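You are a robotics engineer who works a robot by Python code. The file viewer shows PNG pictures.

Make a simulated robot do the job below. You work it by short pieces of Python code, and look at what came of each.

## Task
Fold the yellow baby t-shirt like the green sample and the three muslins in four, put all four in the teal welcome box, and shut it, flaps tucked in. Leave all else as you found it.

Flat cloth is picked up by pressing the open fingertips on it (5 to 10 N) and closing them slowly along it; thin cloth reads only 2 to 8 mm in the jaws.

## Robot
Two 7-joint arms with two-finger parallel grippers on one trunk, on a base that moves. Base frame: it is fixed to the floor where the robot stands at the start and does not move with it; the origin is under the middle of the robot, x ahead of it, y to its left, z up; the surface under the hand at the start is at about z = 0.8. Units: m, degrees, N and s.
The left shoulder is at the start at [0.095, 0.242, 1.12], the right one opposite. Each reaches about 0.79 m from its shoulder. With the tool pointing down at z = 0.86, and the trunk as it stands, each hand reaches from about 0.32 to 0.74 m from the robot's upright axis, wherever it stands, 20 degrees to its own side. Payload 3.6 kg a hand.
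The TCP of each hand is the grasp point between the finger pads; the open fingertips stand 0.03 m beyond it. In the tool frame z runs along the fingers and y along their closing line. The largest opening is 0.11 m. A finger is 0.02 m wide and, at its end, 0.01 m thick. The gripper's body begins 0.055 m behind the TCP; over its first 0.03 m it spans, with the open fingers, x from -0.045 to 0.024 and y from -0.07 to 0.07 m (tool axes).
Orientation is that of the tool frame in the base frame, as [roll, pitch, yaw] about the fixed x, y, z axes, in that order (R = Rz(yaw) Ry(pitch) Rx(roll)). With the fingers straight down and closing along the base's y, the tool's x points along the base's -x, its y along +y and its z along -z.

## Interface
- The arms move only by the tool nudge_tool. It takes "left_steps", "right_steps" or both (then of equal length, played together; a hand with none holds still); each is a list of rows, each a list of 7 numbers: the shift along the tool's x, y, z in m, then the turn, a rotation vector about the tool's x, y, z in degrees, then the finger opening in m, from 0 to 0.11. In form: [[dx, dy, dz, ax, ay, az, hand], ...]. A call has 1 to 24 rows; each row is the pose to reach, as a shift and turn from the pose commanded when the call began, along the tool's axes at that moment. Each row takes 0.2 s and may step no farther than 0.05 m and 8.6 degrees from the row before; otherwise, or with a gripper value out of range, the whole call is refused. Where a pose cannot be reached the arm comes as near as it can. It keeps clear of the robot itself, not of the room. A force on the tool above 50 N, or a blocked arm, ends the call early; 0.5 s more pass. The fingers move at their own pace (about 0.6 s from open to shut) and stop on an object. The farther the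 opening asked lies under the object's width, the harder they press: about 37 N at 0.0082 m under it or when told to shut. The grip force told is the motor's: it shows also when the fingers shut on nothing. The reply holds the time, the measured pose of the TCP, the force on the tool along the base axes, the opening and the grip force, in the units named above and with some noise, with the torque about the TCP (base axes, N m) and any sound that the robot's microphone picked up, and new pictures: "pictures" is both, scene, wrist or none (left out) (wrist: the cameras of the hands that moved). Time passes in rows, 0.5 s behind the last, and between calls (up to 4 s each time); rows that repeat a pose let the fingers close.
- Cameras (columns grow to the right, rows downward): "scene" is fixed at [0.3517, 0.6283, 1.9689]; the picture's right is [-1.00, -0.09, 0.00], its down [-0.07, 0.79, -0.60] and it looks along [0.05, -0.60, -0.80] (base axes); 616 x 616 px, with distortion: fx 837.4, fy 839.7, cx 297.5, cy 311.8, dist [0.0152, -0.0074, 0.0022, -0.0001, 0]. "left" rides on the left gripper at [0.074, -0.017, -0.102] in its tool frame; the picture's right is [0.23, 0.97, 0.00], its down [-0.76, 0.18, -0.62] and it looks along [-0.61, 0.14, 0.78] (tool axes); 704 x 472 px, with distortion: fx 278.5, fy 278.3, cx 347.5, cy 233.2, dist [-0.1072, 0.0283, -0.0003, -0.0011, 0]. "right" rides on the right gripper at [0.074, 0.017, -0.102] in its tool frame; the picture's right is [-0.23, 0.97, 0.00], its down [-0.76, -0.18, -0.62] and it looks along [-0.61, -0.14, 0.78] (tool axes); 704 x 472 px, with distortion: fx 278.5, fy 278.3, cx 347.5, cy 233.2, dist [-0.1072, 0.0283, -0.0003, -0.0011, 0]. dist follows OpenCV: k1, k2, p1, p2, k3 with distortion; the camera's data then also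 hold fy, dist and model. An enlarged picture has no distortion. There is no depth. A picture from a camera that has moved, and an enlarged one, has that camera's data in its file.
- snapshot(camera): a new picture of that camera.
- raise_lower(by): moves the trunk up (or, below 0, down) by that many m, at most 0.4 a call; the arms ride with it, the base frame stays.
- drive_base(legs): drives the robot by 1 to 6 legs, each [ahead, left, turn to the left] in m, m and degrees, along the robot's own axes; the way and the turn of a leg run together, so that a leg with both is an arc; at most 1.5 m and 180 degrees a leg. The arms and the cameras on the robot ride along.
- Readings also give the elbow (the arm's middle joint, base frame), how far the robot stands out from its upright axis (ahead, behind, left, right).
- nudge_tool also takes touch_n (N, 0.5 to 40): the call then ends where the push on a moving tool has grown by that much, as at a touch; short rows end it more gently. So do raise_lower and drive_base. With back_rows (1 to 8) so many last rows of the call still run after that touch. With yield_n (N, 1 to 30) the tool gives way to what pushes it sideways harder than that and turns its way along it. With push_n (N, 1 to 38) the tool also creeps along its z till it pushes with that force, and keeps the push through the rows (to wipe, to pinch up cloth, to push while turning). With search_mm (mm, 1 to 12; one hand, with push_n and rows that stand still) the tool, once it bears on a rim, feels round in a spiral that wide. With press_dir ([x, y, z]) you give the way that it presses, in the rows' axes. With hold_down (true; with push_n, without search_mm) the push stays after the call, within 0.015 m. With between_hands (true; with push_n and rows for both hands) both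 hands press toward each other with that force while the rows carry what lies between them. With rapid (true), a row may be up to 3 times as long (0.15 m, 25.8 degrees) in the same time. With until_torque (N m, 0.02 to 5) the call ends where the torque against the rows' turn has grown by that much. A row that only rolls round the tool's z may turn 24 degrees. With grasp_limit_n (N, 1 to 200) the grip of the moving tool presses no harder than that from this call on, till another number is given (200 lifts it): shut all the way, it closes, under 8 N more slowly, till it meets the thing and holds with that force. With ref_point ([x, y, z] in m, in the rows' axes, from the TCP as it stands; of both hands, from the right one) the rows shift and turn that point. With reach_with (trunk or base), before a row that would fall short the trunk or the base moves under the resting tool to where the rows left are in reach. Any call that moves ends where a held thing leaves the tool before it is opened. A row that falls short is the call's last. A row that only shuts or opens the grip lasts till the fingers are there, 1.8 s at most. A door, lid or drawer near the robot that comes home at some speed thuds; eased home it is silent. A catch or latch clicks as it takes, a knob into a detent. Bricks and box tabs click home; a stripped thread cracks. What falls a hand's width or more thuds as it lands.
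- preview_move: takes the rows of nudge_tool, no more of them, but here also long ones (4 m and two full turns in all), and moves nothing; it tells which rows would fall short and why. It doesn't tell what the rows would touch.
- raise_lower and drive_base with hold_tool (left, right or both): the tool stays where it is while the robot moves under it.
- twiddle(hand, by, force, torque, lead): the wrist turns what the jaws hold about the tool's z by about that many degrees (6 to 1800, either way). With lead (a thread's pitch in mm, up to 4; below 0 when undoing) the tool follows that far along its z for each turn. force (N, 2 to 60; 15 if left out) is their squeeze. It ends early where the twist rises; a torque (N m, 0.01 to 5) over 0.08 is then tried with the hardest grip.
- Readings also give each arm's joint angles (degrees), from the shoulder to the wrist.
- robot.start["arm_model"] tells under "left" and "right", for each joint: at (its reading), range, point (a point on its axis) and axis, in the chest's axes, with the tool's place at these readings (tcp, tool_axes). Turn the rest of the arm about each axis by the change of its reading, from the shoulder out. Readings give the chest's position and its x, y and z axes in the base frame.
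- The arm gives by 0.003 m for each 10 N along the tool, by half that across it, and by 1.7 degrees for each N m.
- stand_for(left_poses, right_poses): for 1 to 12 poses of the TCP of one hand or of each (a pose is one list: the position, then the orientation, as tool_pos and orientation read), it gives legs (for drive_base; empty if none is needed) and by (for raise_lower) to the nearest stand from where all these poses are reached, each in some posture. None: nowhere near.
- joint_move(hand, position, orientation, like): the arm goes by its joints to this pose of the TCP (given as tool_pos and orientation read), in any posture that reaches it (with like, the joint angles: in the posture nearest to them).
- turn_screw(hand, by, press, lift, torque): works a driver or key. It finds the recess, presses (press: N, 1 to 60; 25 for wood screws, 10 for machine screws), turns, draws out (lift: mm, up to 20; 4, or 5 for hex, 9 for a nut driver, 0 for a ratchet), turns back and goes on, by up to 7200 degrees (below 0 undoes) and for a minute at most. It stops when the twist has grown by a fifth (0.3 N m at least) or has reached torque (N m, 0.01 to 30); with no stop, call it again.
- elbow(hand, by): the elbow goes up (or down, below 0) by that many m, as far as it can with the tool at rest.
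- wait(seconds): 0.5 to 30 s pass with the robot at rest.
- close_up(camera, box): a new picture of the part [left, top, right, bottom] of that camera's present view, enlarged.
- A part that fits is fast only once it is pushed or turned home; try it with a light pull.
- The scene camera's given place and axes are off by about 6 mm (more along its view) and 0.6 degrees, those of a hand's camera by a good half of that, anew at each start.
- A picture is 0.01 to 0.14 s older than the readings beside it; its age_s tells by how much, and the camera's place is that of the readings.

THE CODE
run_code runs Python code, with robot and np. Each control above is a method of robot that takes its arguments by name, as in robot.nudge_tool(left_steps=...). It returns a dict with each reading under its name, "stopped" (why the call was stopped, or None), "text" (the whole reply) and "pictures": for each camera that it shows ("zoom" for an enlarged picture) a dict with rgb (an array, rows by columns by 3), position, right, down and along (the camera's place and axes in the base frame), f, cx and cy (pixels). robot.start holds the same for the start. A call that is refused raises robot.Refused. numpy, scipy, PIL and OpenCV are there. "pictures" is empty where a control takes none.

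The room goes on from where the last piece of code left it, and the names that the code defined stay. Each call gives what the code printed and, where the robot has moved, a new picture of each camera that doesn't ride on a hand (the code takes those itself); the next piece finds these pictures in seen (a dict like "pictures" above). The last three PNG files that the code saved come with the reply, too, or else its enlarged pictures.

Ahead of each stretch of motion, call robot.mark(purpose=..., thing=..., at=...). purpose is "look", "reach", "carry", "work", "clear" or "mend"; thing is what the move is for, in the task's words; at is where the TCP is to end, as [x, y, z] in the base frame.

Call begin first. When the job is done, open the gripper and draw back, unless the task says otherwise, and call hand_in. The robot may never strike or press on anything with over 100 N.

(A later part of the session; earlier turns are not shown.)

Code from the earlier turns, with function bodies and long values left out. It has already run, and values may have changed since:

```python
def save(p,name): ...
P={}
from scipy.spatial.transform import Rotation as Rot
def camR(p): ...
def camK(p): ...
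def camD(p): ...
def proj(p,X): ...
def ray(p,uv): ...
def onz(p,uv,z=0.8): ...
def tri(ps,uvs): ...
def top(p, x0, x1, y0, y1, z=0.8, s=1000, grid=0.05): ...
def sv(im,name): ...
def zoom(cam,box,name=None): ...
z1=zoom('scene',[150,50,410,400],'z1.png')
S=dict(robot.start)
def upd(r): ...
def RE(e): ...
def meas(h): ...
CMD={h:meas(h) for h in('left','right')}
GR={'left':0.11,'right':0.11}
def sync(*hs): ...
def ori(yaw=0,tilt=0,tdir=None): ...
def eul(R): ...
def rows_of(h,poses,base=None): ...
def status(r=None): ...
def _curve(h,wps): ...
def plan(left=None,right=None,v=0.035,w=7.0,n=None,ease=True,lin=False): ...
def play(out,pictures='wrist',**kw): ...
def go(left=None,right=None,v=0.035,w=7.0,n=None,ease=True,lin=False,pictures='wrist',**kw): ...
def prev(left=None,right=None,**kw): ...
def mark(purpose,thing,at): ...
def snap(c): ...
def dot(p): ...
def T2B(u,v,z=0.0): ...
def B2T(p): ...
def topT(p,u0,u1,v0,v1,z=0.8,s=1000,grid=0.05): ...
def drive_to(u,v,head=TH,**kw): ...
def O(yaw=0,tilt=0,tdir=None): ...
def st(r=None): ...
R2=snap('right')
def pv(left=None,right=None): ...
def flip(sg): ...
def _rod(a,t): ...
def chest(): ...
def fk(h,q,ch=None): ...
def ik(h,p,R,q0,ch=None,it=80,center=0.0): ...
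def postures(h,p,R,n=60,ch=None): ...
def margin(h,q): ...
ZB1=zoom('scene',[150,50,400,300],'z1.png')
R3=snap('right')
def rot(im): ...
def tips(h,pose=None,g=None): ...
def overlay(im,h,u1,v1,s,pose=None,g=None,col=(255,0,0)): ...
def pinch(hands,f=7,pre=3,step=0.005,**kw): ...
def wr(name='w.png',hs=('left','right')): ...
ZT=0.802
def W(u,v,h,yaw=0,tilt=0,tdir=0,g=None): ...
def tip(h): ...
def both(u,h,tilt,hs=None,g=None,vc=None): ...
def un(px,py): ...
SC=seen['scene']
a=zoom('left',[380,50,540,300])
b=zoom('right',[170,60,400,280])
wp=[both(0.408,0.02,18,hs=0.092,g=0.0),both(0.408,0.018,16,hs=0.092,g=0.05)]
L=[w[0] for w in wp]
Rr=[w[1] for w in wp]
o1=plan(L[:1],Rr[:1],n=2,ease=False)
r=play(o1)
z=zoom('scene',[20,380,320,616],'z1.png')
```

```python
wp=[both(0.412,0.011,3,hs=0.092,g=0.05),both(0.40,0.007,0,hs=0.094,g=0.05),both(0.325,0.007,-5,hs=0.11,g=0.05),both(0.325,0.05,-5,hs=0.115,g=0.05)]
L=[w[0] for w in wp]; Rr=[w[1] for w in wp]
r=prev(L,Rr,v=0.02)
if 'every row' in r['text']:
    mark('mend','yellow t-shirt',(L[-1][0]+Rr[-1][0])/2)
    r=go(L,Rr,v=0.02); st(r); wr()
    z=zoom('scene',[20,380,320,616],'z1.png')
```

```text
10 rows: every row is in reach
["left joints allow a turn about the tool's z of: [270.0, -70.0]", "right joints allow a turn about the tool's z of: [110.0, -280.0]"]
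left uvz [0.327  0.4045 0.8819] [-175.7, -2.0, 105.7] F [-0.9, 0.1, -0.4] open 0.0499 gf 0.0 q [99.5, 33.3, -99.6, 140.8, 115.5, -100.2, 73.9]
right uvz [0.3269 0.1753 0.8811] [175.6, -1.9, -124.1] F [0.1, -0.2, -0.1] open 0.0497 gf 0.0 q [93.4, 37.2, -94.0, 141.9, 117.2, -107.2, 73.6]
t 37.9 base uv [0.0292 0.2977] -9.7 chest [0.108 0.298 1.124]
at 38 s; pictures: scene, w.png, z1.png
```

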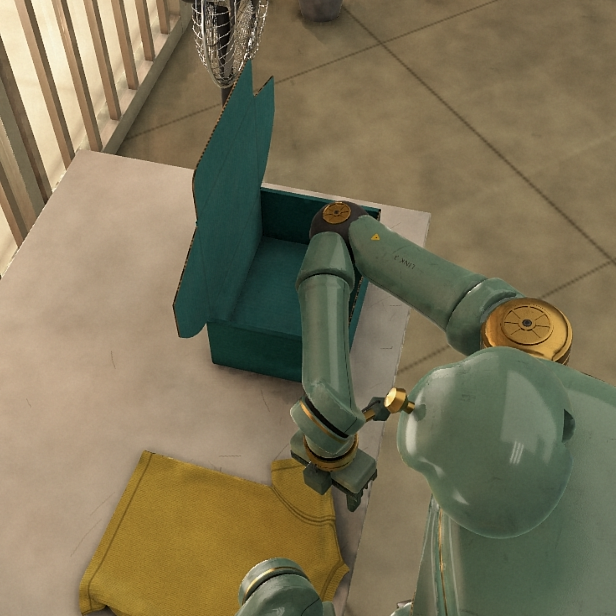

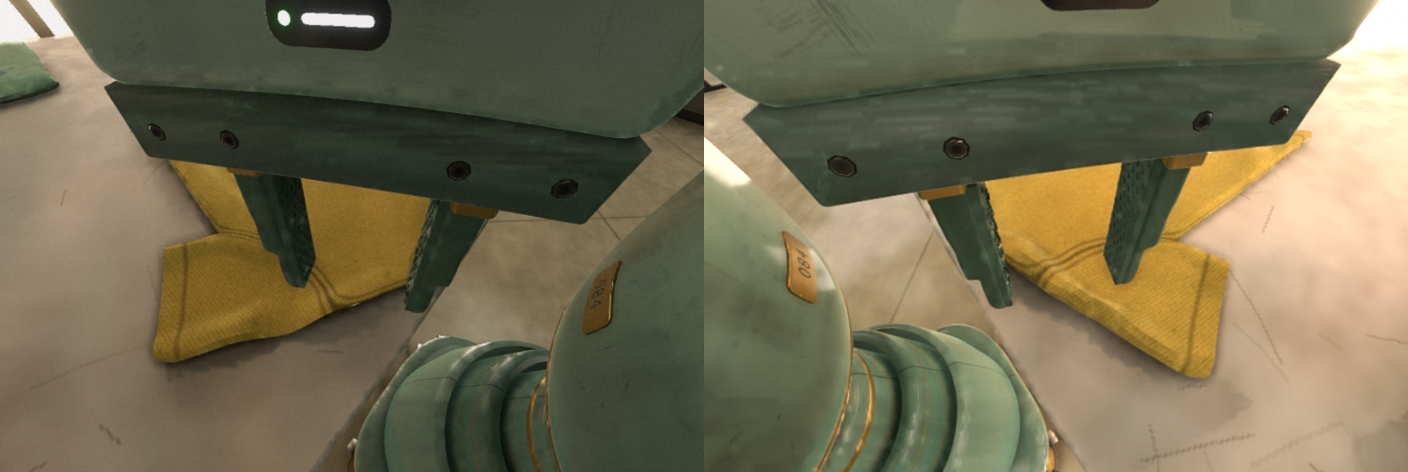

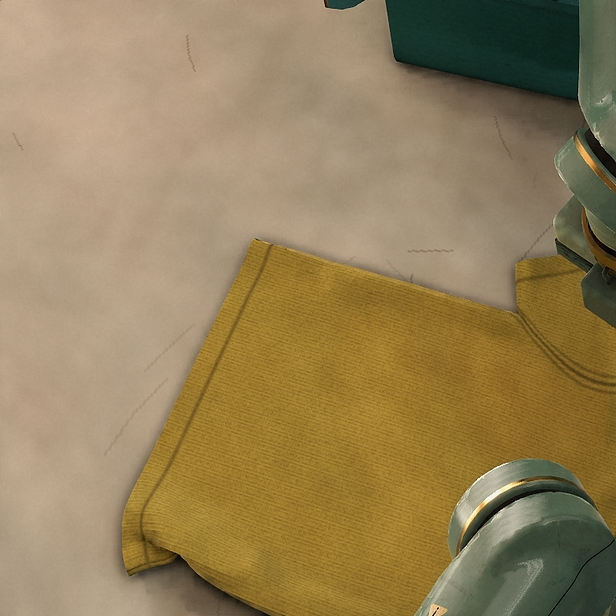

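```python
z=zoom('scene',[60,400,380,616])
sv(topT(z,0.25,0.70,0.02,0.52,z=ZT+0.005,s=1600),'t1.png')
sv(np.hstack([topT(P[h],0.25,0.70,v0,v0+0.3,z=ZT+0.005,s=1600) for h,v0 in(('left',0.28),('right',0.02))]),'t2.png')
a=zoom('scene',[70,560,160,616],'z1.png')
```

```text
at 38 s; pictures: t1.png, t2.png, z1.png
```

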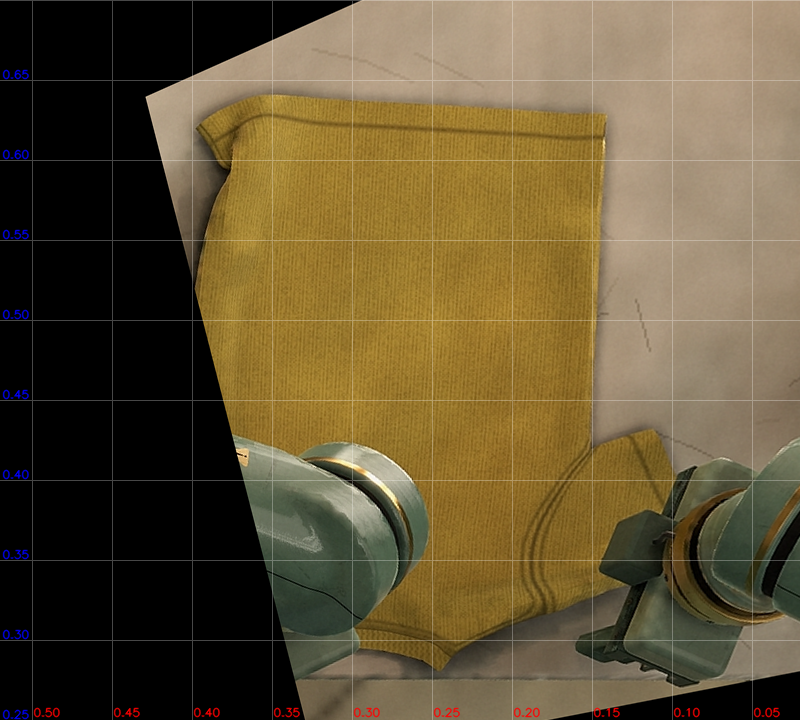

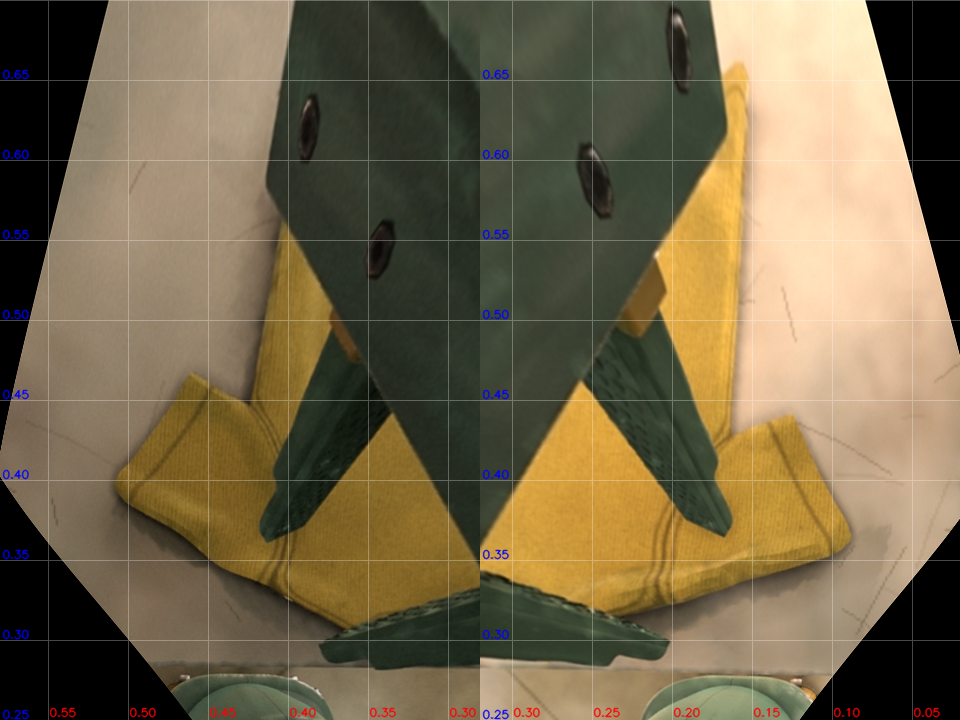

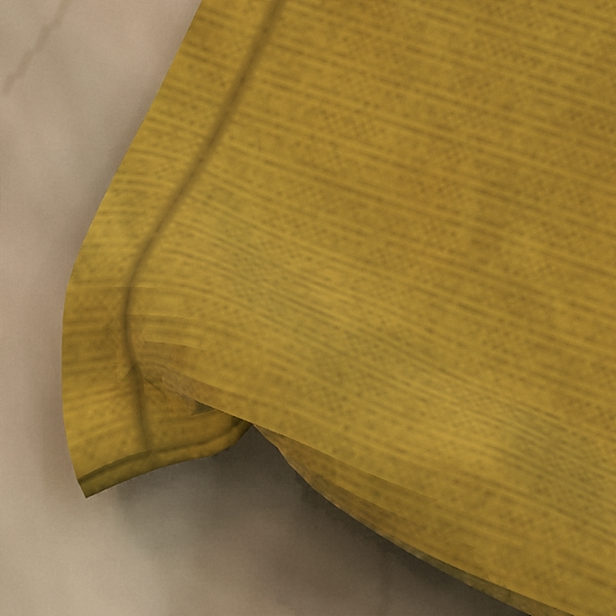

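```python
def fixS(p):
    q=dict(p); tgt=T2B(0.55,0.2,ZT); d0=tgt-p['position']; d1=tgt+T2B(0.003,0.014)-p['position']
    Rr_=Rot.align_vectors([d1],[d0])[0]
    for k in('right','down','along'): q[k]=Rr_.apply(p[k])
    return q
L=[W(0.45,0.41,0.09,-35,0,0,0.04),W(0.622,0.392,0.06,15,0,0,0.026)]
Rr=[W(0.45,0.17,0.09,75,0,0,0.04),W(0.610,0.161,0.06,87,0,0,0.026)]
prev(L,Rr)
mark('reach','yellow t-shirt',W(0.61,0.161,0.003)[0])
r=go(L,Rr,v=0.04); st(r); wr()
def hv(h,du=0.07,z=0.004,s=3500,c=None,pose=None,g=None):
    t=tip(h) if c is None else c; u1=t[0]+du; v1=t[1]+du
    return overlay(topT(P[h],t[0]-du,u1,t[1]-du,v1,z=ZT+z,s=s,grid=0.02),h,u1,v1,s,pose,g)
sv(np.hstack([hv('left'),hv('right')]),'t1.png')
```

```text
13 rows: every row is in reach
["left joints allow a turn about the tool's z of: [300.0, -100.0]", "right joints allow a turn about the tool's z of: [200.0, -200.0]"]
left uvz [0.6215 0.3915 0.891 ] [179.8, -0.1, -174.6] F [-0.9, 0.2, -0.6] open 0.027 gf 0.1 q [104.9, 18.1, -102.1, 73.5, 125.0, -96.1, 98.8]
right uvz [0.6097 0.1617 0.8909] [-179.9, 0.1, -102.2] F [-0.2, 0.4, 0.0] open 0.0255 gf 0.0 q [89.9, 25.2, -77.9, 80.7, 116.6, -116.1, 5.1]
t 41.0 base uv [0.0292 0.2977] -9.7 chest [0.108 0.298 1.124]
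at 41 s; pictures: scene, w.png, t1.png
```

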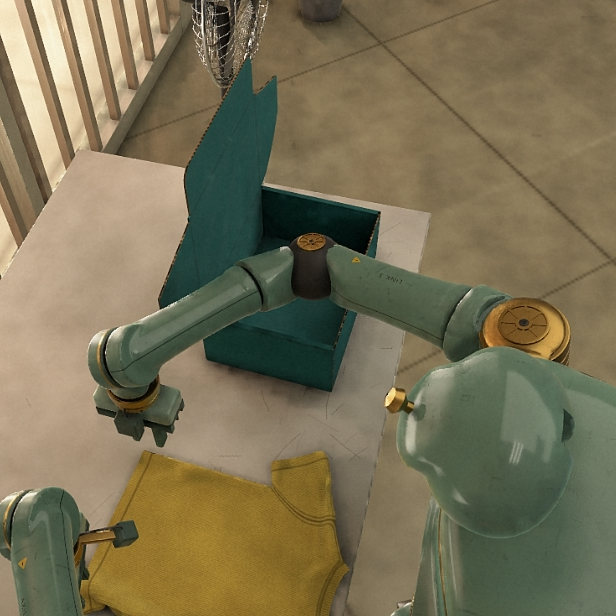

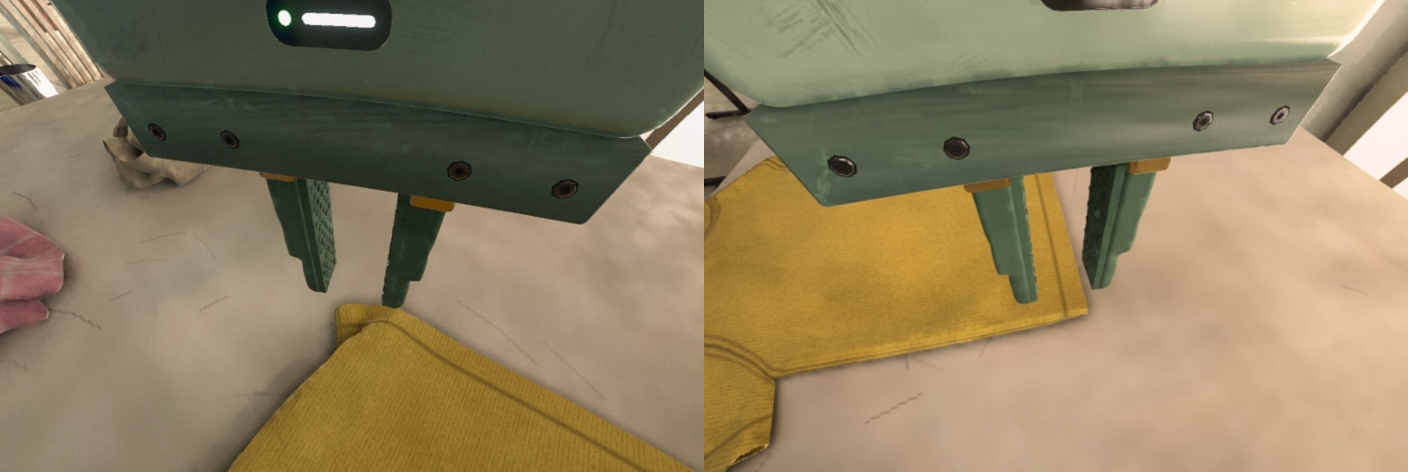

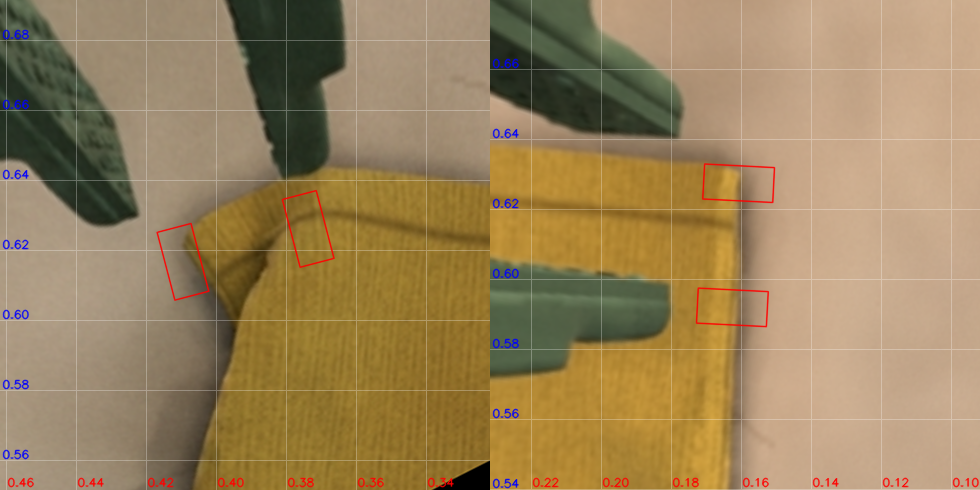

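```python
z=zoom('scene',[80,170,360,450],'z1.png')
for h in('right',):
    tp,tR,pts,_=fk(h,S[h+'_joint angles']); print(np.round([B2T(p) for p in pts],3)); cam=tp+tR@[0.074,0.017,-0.102]; print('cam',np.round(B2T(cam),3),proj(z,cam))
save(R2,'r2.png'); save(R3,'r3.png')
```

```text
[[ 0.126  0.124  1.12 ]
 [ 0.126  0.056  1.12 ]
 [ 0.208  0.016  1.102]
 [ 0.414 -0.053  1.064]
 [ 0.492  0.005  1.065]
 [ 0.608  0.162  1.082]
 [ 0.608  0.162  1.027]]
cam [0.588 0.089 0.993] [186.46627341 418.64355681]
at 41 s; pictures: z1.png, r2.png, r3.png
```

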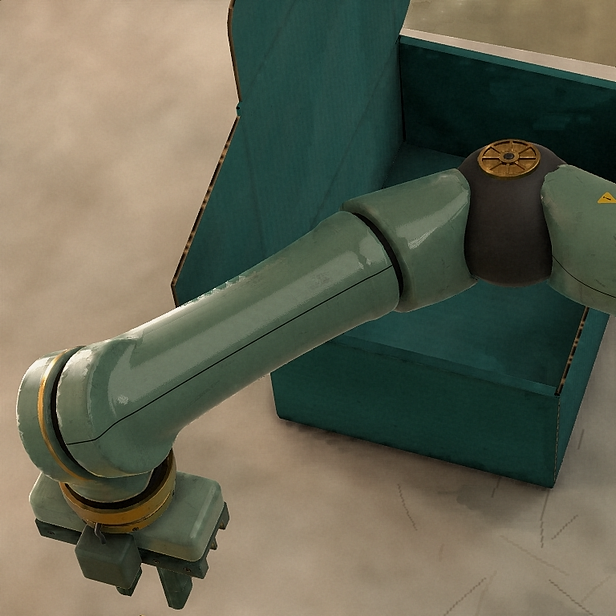

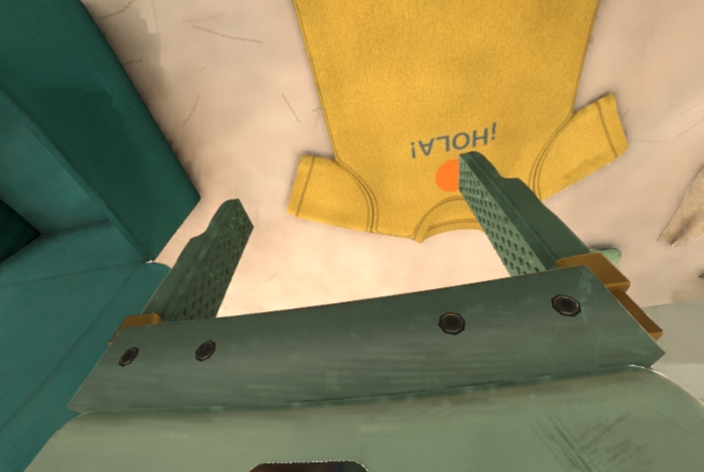

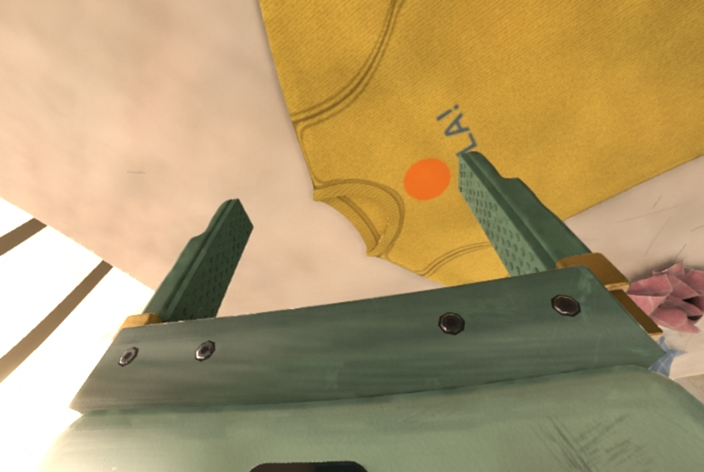

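```python
def onplane(p,uv,axis,val):
    d=B2T(ray(p,uv)[0]); o=B2T(p['position']); return o+d*(val-o[axis])/d[axis]
Z1=fixS(z1); ZB=fixS(ZB1)
def pr(n,x): print(n,np.round(x-[0,0,ZT],4))
a=onplane(Z1,[415,597],2,ZT); pr('FL bottom',a)
zc_=fixS(dict(position=SC['position'],right=SC['right'],down=SC['down'],along=SC['along'],f=SC['f'],cx=SC['cx'],cy=SC['cy'],fy=SC['fy'],dist=SC['dist']))
a=onplane(zc_,[340.5,390],2,ZT); pr('FL bottom',a)
b=onplane(zc_,[212,362.5],2,ZT); pr('BL bottom',b)
vl=a[1]
t=onplane(Z1,[419,524],1,vl); pr('FL top',t); pr('BL top',onplane(Z1,[178,479],1,vl))
H=t[2]
pr('FR top',onplane(ZB,[568,392],2,H)); pr('BR top',onplane(ZB,[273,339],2,H))
vr=onplane(ZB,[568,392],2,H)[1]
pr('lid TL',onplane(ZB,[115,428],1,vl-0.003)); pr('lid TR',onplane(ZB,[257,115],1,vr+0.003))
for uu in(0.56,0.575,0.59):
    pr(f'dust top outer u={uu}',onplane(Z1,[121,449],0,uu)); pr('dust low outer',onplane(Z1,[131,505],0,uu))
```

```text
FL bottom [ 0.3615 -0.0286  0.    ]
FL bottom [ 0.3615 -0.027   0.    ]
BL bottom [ 0.5802 -0.0257  0.    ]
FL top [ 0.3622 -0.027   0.1214]
BL top [ 0.5796 -0.027   0.1125]
FR top [ 0.3628 -0.3216  0.1214]
BR top [ 0.5756 -0.3205  0.1214]
lid TL [ 0.5728 -0.03    0.3352]
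lid TR [ 0.5773 -0.3186  0.3206]
dust top outer u=0.56 [0.56   0.0999 0.3253]
dust low outer [0.56   0.102  0.2583]
dust top outer u=0.575 [0.575  0.0724 0.2851]
dust low outer [0.575  0.0746 0.215 ]
dust top outer u=0.59 [0.59   0.0449 0.245 ]
dust low outer [0.59   0.0472 0.1716]
at 41 s; pictures: none, as the robot has not moved
```

```python
def segd(p,a,b):
    t=np.clip(np.dot(p-a,b-a)/np.dot(b-a,b-a),0,1); return np.linalg.norm(p-a-t*(b-a))
FLAP=[np.array([0.58,v,ZT+h]) for v,h in[(0.072,0.29),(0.073,0.25),(0.073,0.21),(0.055,0.16),(0.02,0.13),(0.02,0.315),(-0.03,0.33),(-0.03,0.40),(-0.03,0.25)]]
def flapclear(q=None,h='right'):
    tp,tR,pts,_=fk(h,q if q is not None else S[h+'_joint angles']); Q=[B2T(p) for p in pts]; cam=B2T(tp+tR@[0.074,0.017,-0.102])
    return round(min(min(segd(f,Q[3],Q[4]),segd(f,Q[4],Q[5]),segd(f,Q[5],Q[6])) for f in FLAP)-0.042,3), round(min(np.linalg.norm(f-cam) for f in FLAP)-0.025,3)
print('now',flapclear())
mark('mend','yellow t-shirt',meas('right')[0])
r=drive_to(0.03,0.368,hold_tool='both'); st(r); print(flapclear())
snap('left'); snap('right')
sv(np.hstack([hv('left'),hv('right')]),'t1.png')
```

```text
now (np.float64(-0.007), np.float64(0.001))
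left uvz [0.6215 0.3913 0.8911] [179.9, -0.1, -174.2] F [-0.5, 0.2, 0.0] open 0.027 gf 0.0 q [103.9, 5.7, -101.4, 63.1, 126.4, -97.1, 101.2]
right uvz [0.6094 0.1613 0.8919] [-179.8, 0.2, -102.4] F [-0.1, 0.0, 0.0] open 0.0255 gf 0.0 q [88.6, 35.6, -75.9, 84.7, 117.2, -116.2, -0.8]
t 43.0 base uv [0.0318 0.3673] -9.4 chest [0.109 0.369 1.124]
(np.float64(0.001), np.float64(-0.001))
at 43 s; pictures: scene, t1.png
```

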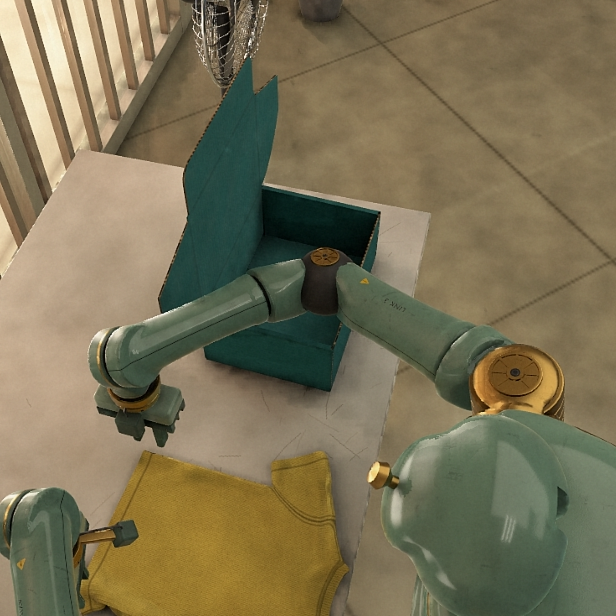

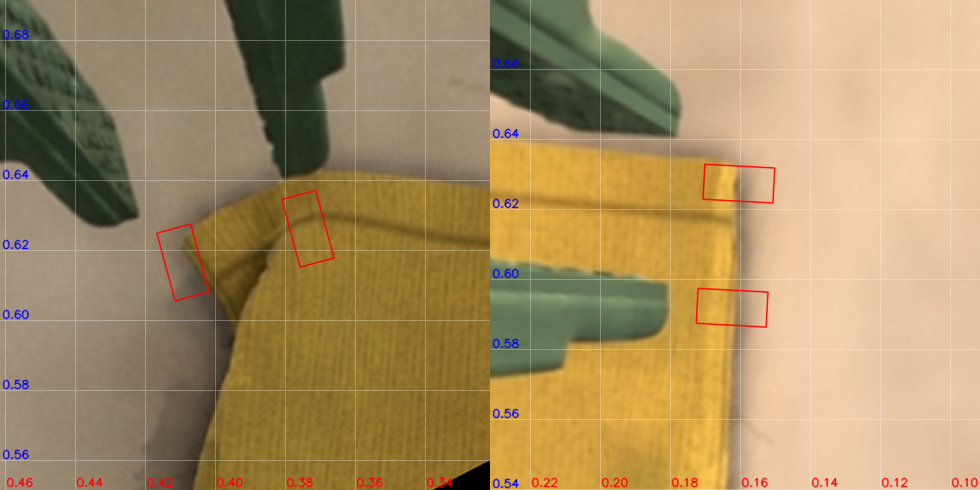

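```python
L=[W(0.626,0.387,0.007,22,0,0,0.026)]; Rr=[W(0.609,0.1665,0.007,87,0,0,0.026)]
mark('reach','yellow t-shirt',Rr[0][0])
r=go(L,Rr,v=0.02,pictures='none'); print(flapclear())
r=pinch(['left','right'],pre=4); st(r); wr()
```

```text
(np.float64(0.005), np.float64(0.019))
["left joints allow a turn about the tool's z of: [280.0, -90.0]", "right joints allow a turn about the tool's z of: [180.0, -170.0]"]
left uvz [0.6259 0.3862 0.8336] [-179.7, 0.2, -167.3] F [-1.1, -1.1, 6.3] open 0.0026 gf 36.7 q [97.7, 3.0, -103.0, 57.6, 120.2, -90.8, 103.6]
right uvz [0.6083 0.167  0.8356] [-179.9, -0.1, -102.1] F [0.4, -0.1, 7.3] open 0.0021 gf 36.8 q [82.0, 33.5, -75.7, 82.0, 108.6, -110.1, -5.3]
t 52.9 base uv [0.0318 0.3671] -9.4 chest [0.108 0.369 1.124]
at 53 s; pictures: scene, w.png
```

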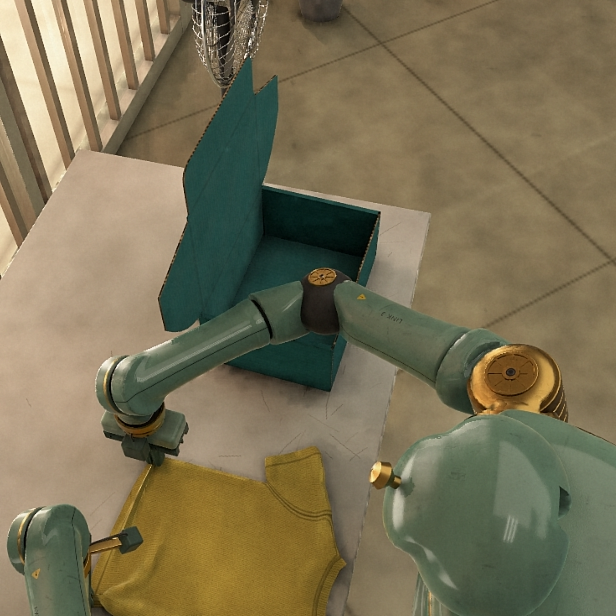

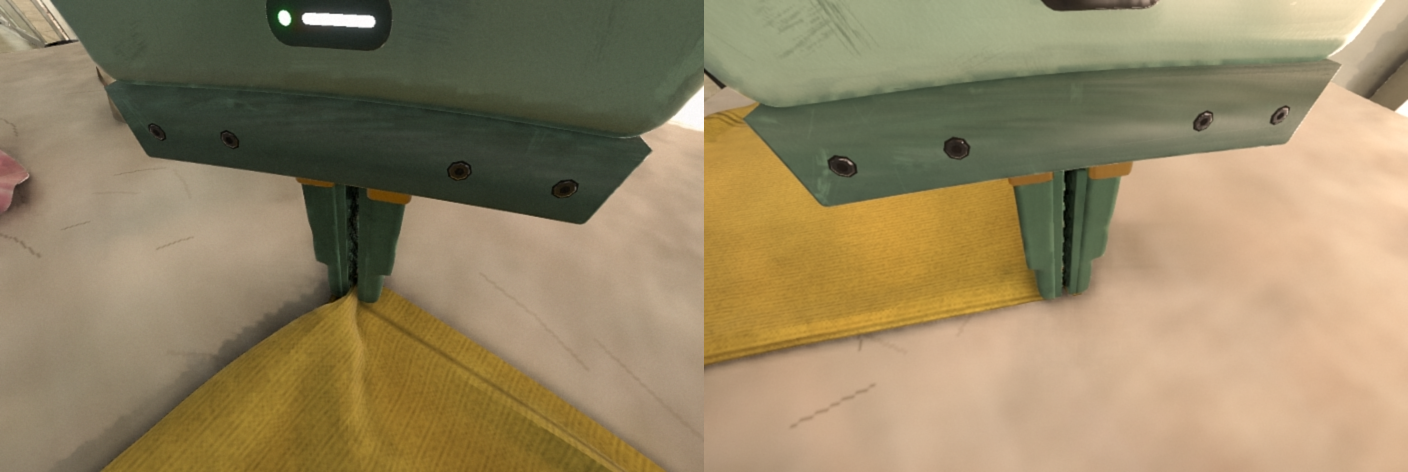

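```python
L=[W(0.638,0.40,0.012,12),W(0.660,0.435,0.012,3),W(0.684,0.446,0.010,0)]
Rr=[W(0.612,0.178,0.012,88),W(0.633,0.213,0.012,90),W(0.657,0.224,0.010,90)]
mark('mend','yellow t-shirt',Rr[-1][0])
r=go(L,Rr,v=0.016); st(r); print(flapclear()); wr()
z=fixS(zoom('scene',[20,400,340,616]))
sv(topT(z,0.28,0.75,0.05,0.55,z=ZT+0.005,s=1600),'t1.png')
```

```text
["left joints allow a turn about the tool's z of: [240.0, -110.0]", "right joints allow a turn about the tool's z of: [190.0, -160.0]"]
left uvz [0.6843 0.4461 0.8384] [179.8, -0.2, 170.8] F [-1.1, -1.6, 0.1] open 0.0026 gf 37.0 q [94.6, 1.3, -95.7, 36.9, 119.5, -96.8, 65.4]
right uvz [0.6579 0.2233 0.8378] [179.8, 0.2, -99.5] F [0.3, 2.2, 0.3] open 0.0021 gf 37.0 q [84.8, 18.3, -74.7, 61.1, 106.8, -109.9, -13.7]
t 54.9 base uv [0.0318 0.3671] -9.4 chest [0.109 0.368 1.124]
(np.float64(0.023), np.float64(0.088))
at 55 s; pictures: scene, w.png, t1.png
```

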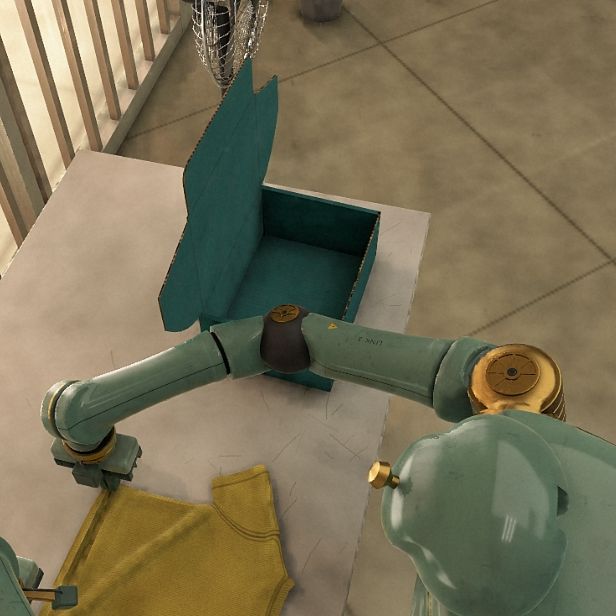

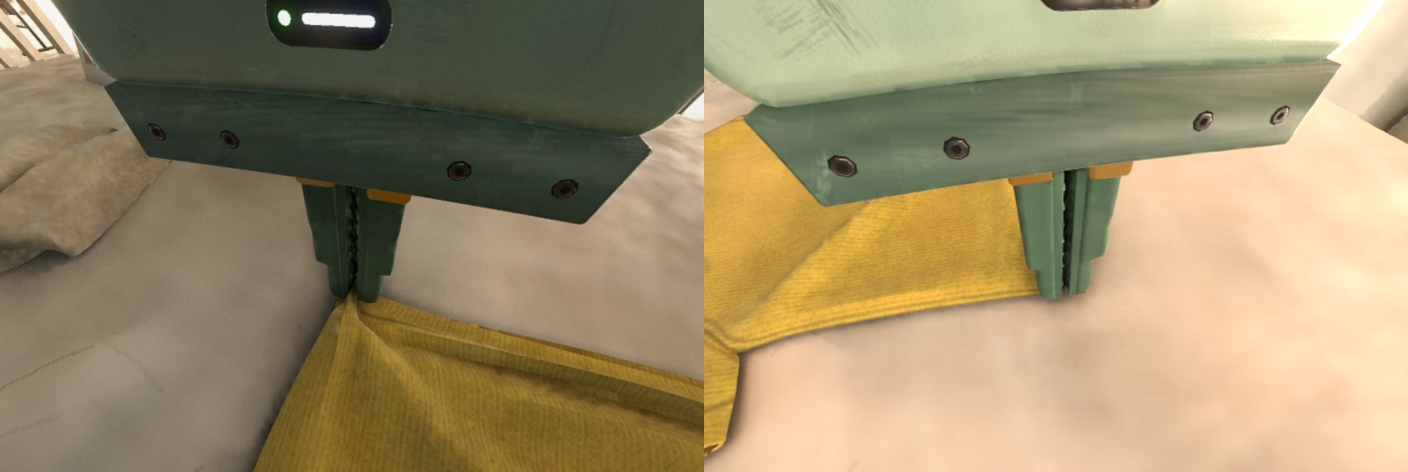

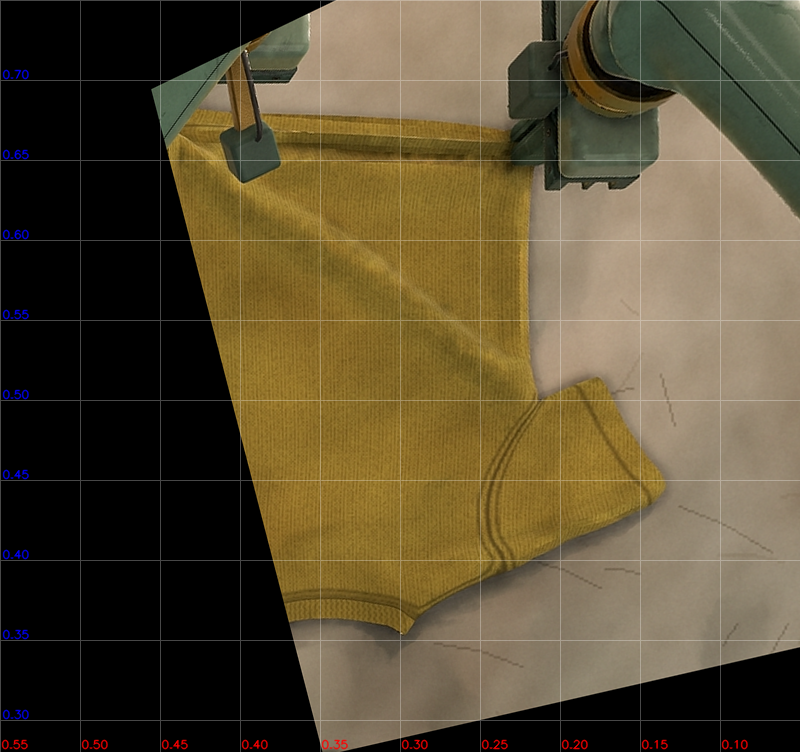

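```python
sync()
Lw=[W(0.684,0.446,0.012,0,0,0,0.034),W(0.672,0.44,0.05,-5,0,0,0.034),W(0.52,0.30,0.08,-40,12,-58,0.028),W(0.474,0.166,0.045,-58,16,-58,0.028)]
full=Lw+[W(0.476,0.160,0.004,-58,16,-58,0.028),W(0.476,0.27,0.11,-80,20,-90,0),W(0.476,0.38,0.02,-110,30,-90,0)]
Rfull=[(*CMD['right'],0)]*5+[W(0.657,0.275,0.06,90,12,-60,0),W(0.657,0.33,0.018,90,22,-60,0)]
pv(full,Rfull)
```

```text
every row is in reach
at 55 s; pictures: scene
```

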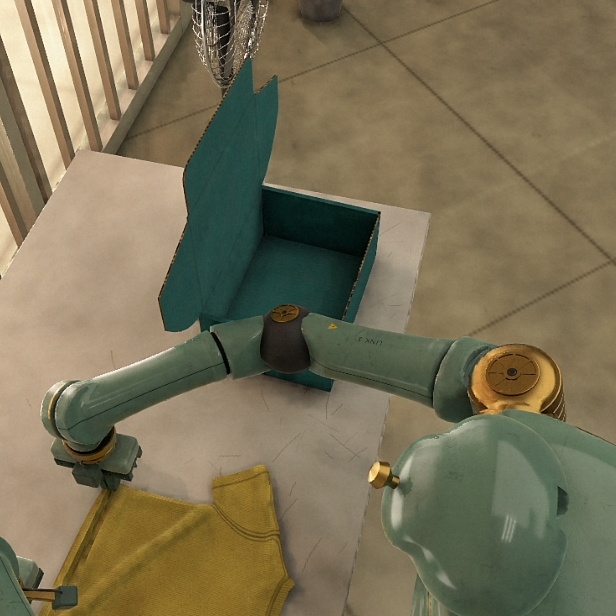

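```python
def segseg(a,b,c,d):
    return min(segd(a+(b-a)*t,c,d) for t in np.linspace(0,1,11))
def caps(h,q):
    tp,tR,pts,_=fk(h,q); sy=-0.017 if h=='left' else 0.017
    f=lambda x:tp+tR@np.array(x)
    return [(pts[1],pts[3],.05),(pts[3],pts[4],.045),(pts[4],pts[5],.04),(pts[5],pts[6],.048),(pts[6],f([0,0,-.09]),.045),(f([-.01,-.045,-.08]),f([-.01,.045,-.08]),.035),(f([0,0,-.05]),f([0,0,.02]),.015),(f([.074,sy,-.102]),f([.085,sy,-.115]),.022),(f([-.055,0,-.10]),f([-.055,0,-.13]),.022)]
def armgap(ql,qr):
    A=caps('left',ql); B=caps('right',qr)
    return min((round(segseg(a,b,c,d)-r1-r2,3),i,j) for i,(a,b,r1) in enumerate(A) for j,(c,d,r2) in enumerate(B))
def simq(out):
    q={h:np.array(S[h+'_joint angles'],float) for h in('left','right')}; res=[]
    for i in range(len(next(iter(out.values())))):
        e=0
        for h,ps in out.items():
            q[h],ee=ik(h,ps[i][0],ps[i][1],q[h]); e=max(e,ee)
        res.append((dict(q),e))
    return res
def check(out):
    res=simq(out); g=[armgap(q['left'],q['right']) for q,e in res]; f=[min(flapclear(q['right'])) for q,e in res]
    print('arm gap',min(g),'row',g.index(min(g)),'flap',min(f),'ikerr',round(max(e for q,e in res),4))
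def letgo(out,g,n=2):
    """open in place for n rows ahead of a planned path"""
    for h in list(out):
        gg=g.get(h) if isinstance(g,dict) else g
        out[h]=[(CMD[h][0],CMD[h][1],GR[h] if gg is None else gg)]*n+out[h]
    return out
check({'left':full,'right':Rfull})
GR['left']=0.034
o=letgo(plan(left=Lw[1:],v=0.038),0.034)
check(o)
mark('reach','yellow t-shirt',W(0.476,0.160,0.004,-58,16,-58)[0])
r=play(o); st(r); wr(); print(armgap(S['left_joint angles'],S['right_joint angles']))
sv(hv('left',du=0.09,s=3000,g=0.028),'t1.png')
```

```text
arm gap (np.float64(0.003), 8, 1) row 3 flap 0.023 ikerr 0.0002
arm gap (np.float64(0.004), 8, 1) row 13 flap 0.023 ikerr 0.0001
["left joints allow a turn about the tool's z of: [140.0, -100.0]"]
left uvz [0.4679 0.1741 0.8758] [-179.7, 15.9, 112.8] F [-0.4, 0.4, 0.2] open 0.0276 gf 0.2 q [94.9, -14.0, -94.2, 77.2, 100.0, -86.6, 60.6]
right uvz [0.6576 0.2232 0.8382] [179.8, 0.1, -99.4] F [-0.2, 0.0, 0.0] open 0.0021 gf 37.3 q [84.7, 18.2, -74.8, 61.1, 106.6, -109.9, -13.7]
t 58.4 base uv [0.0318 0.3671] -9.4 chest [0.108 0.369 1.125]
(np.float64(0.005), 8, 1)
at 58 s; pictures: scene, w.png, t1.png
```

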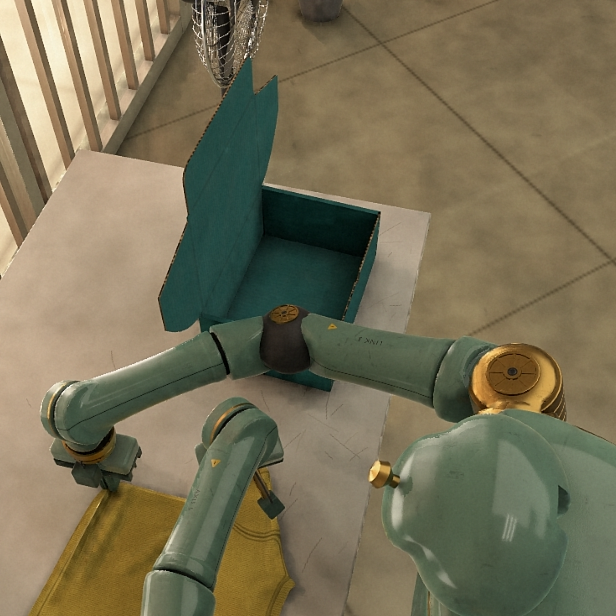

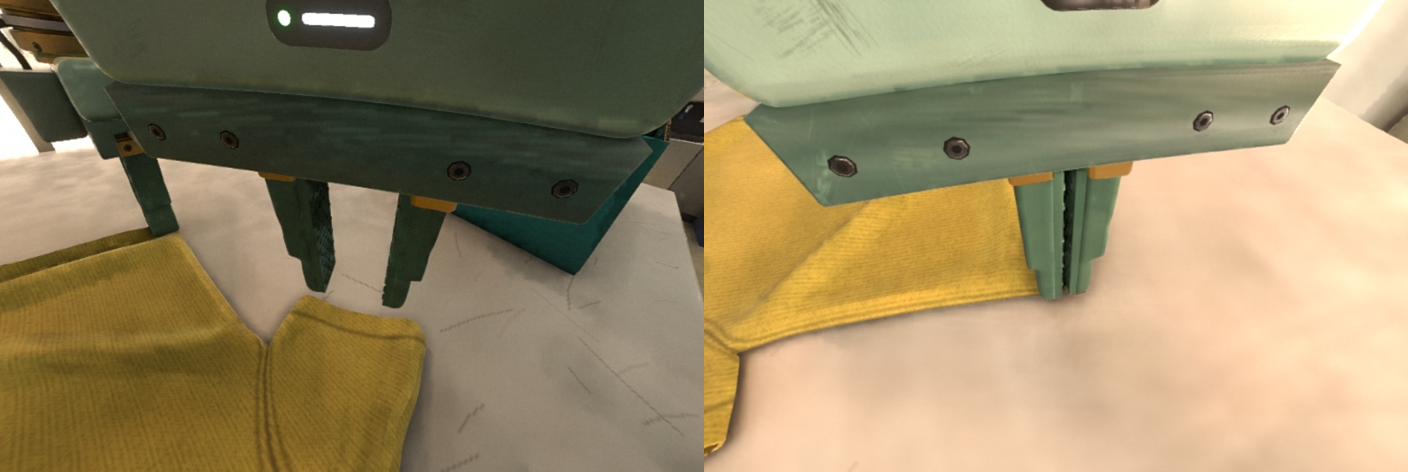

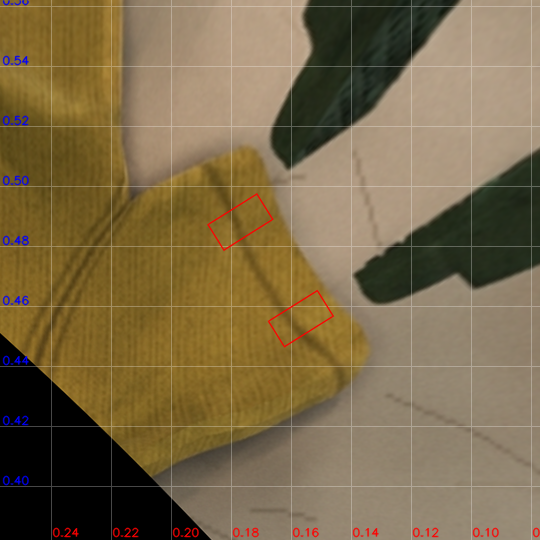

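```python
L=[W(0.475,0.160,0.009,-58,16,-58,0.028)]
r=go(left=L,v=0.02,pictures='none')
r=pinch(['left'],pre=3); st(r); wr(hs=('left',)); print(tip('left'),tip('right'))
```

```text
["left joints allow a turn about the tool's z of: [230.0, -120.0]"]
left uvz [0.4706 0.1658 0.8346] [-179.9, 16.2, 112.8] F [-1.7, 1.6, 9.2] open 0.0039 gf 8.4 q [89.6, -16.1, -96.5, 72.1, 94.5, -82.7, 57.3]
right uvz [0.6573 0.2235 0.8385] [179.8, 0.0, -99.5] F [-0.1, 0.1, -0.1] open 0.0021 gf 36.7 q [84.7, 18.2, -74.8, 61.1, 106.6, -109.9, -13.7]
t 66.7 base uv [0.0318 0.3671] -9.4 chest [0.108 0.369 1.125]
[0.475  0.1587 0.0038] [0.6572 0.2235 0.0065]
at 67 s; pictures: scene, w.png
```

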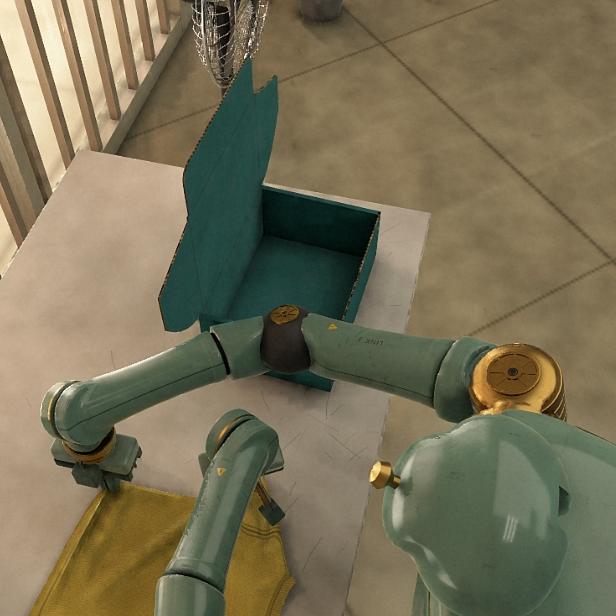

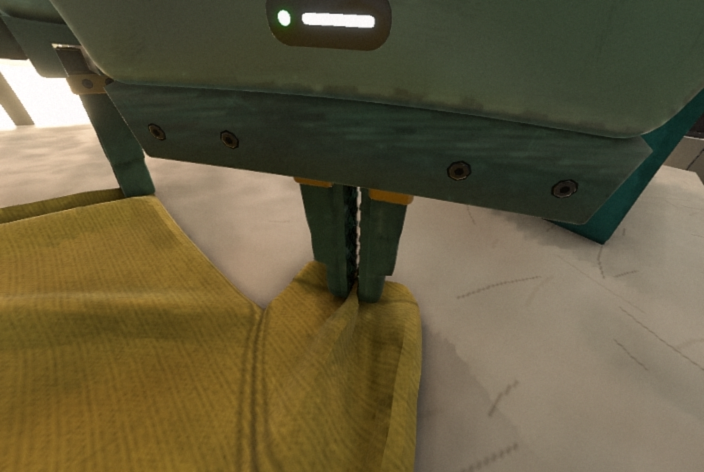

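```python
def arc(p0,p1,h0,h1,peak,y0,y1,t0,t1,d0,d1,n=6,g=None):
    out=[]
    for k in range(1,n+1):
        a=np.pi*k/n; s=(1-np.cos(a))/2; f=k/n
        uv=np.array(p0)*(1-s)+np.array(p1)*s
        out.append(W(uv[0],uv[1],h0*(1-s)+h1*s+peak*np.sin(a),y0+(y1-y0)*f,t0+(t1-t0)*f,d0+(d1-d0)*f,g))
    return out
L=arc((0.475,0.159),(0.470,0.372),0.006,0.022,0.085,-58,-118,16,32,-58,-112)
Rr=arc((0.657,0.2235),(0.659,0.305),0.008,0.021,0.032,90,90,0,20,-70,-70)
o=plan(L,Rr,v=0.025); check(o); prev(L,Rr,v=0.025)
mark('work','yellow t-shirt',L[-1][0])
r=play(o); st(r); wr(); print(tip('left'),tip('right'))
z=fixS(zoom('scene',[20,400,340,616]))
sv(topT(z,0.28,0.75,0.1,0.5,z=ZT+0.008,s=1600),'t1.png')
```

```text
arm gap (np.float64(0.01), 8, 1) row 1 flap 0.026 ikerr 0.0001
14 rows: every row is in reach
["left joints allow a turn about the tool's z of: [150.0, -250.0]", "right joints allow a turn about the tool's z of: [170.0, -170.0]"]
left uvz [0.4767 0.3872 0.8474] [176.3, 31.8, 51.6] F [0.0, -0.1, 0.4] open 0.0039 gf 7.9 q [76.0, 29.5, -77.3, 102.0, 114.5, -83.9, -27.9]
right uvz [0.655  0.314  0.8519] [-172.7, -18.7, -100.3] F [0.1, 0.0, 0.1] open 0.0021 gf 37.2 q [90.0, -1.9, -85.7, 50.0, 100.6, -118.4, 1.4]
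t 70.0 base uv [0.0318 0.3671] -9.4 chest [0.108 0.369 1.125]
[0.4707 0.3725 0.02  ] [0.6586 0.3044 0.0217]
at 71 s; pictures: scene, w.png, t1.png
```

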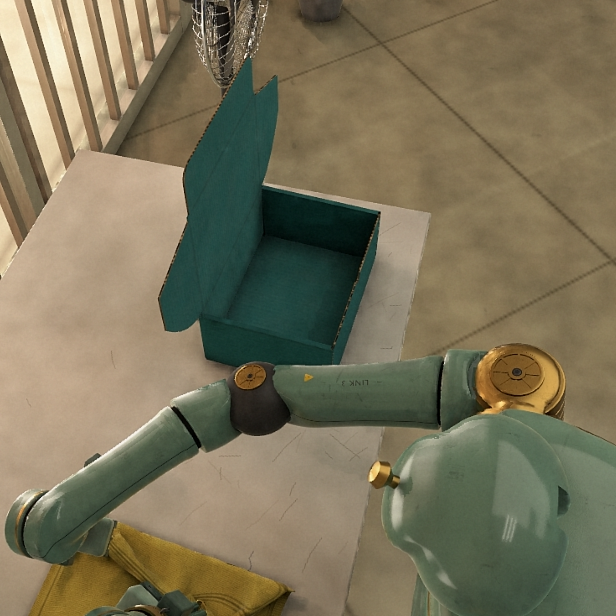

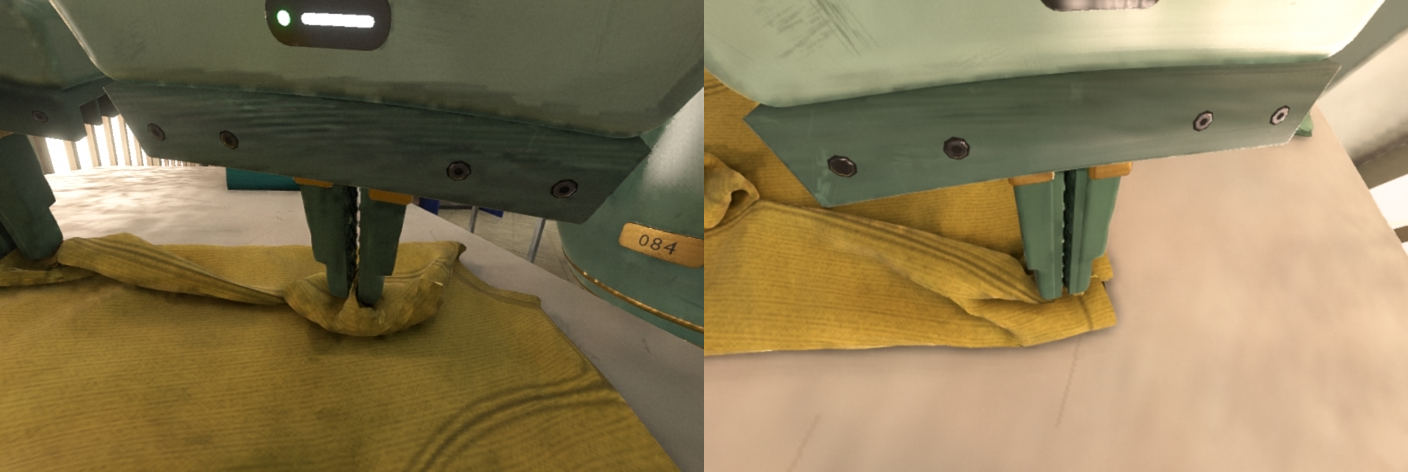

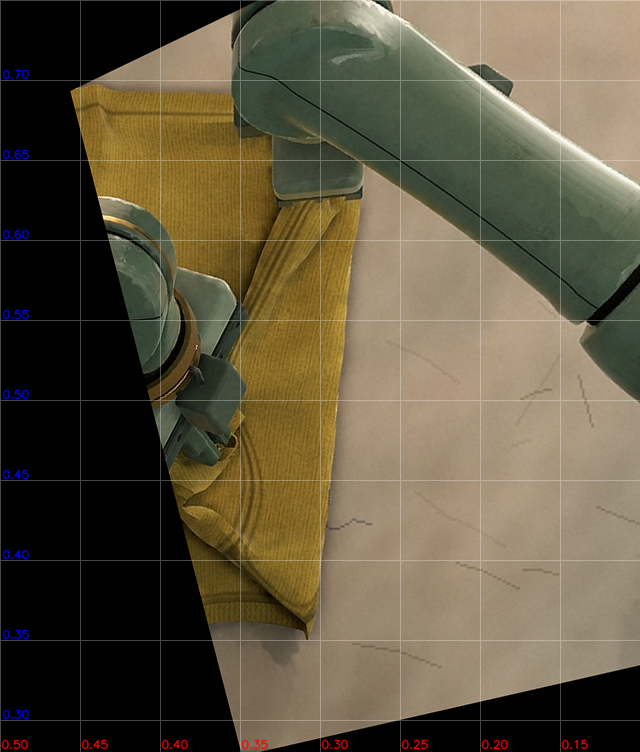

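```python
sv(np.hstack([topT(P['left'],0.32,0.72,0.22,0.52,z=ZT+0.008,s=1800,grid=0.02),topT(P['right'],0.32,0.72,0.22,0.52,z=ZT+0.008,s=1800,grid=0.02)]),'t1.png')
a=zoom('left',[200,90,460,265]); b=zoom('right',[260,100,500,270]); sv(np.hstack([rot(a['rgb']),rot(b['rgb'])]),'z2.png')
```

```text
at 75 s; pictures: t1.png, z2.png
```

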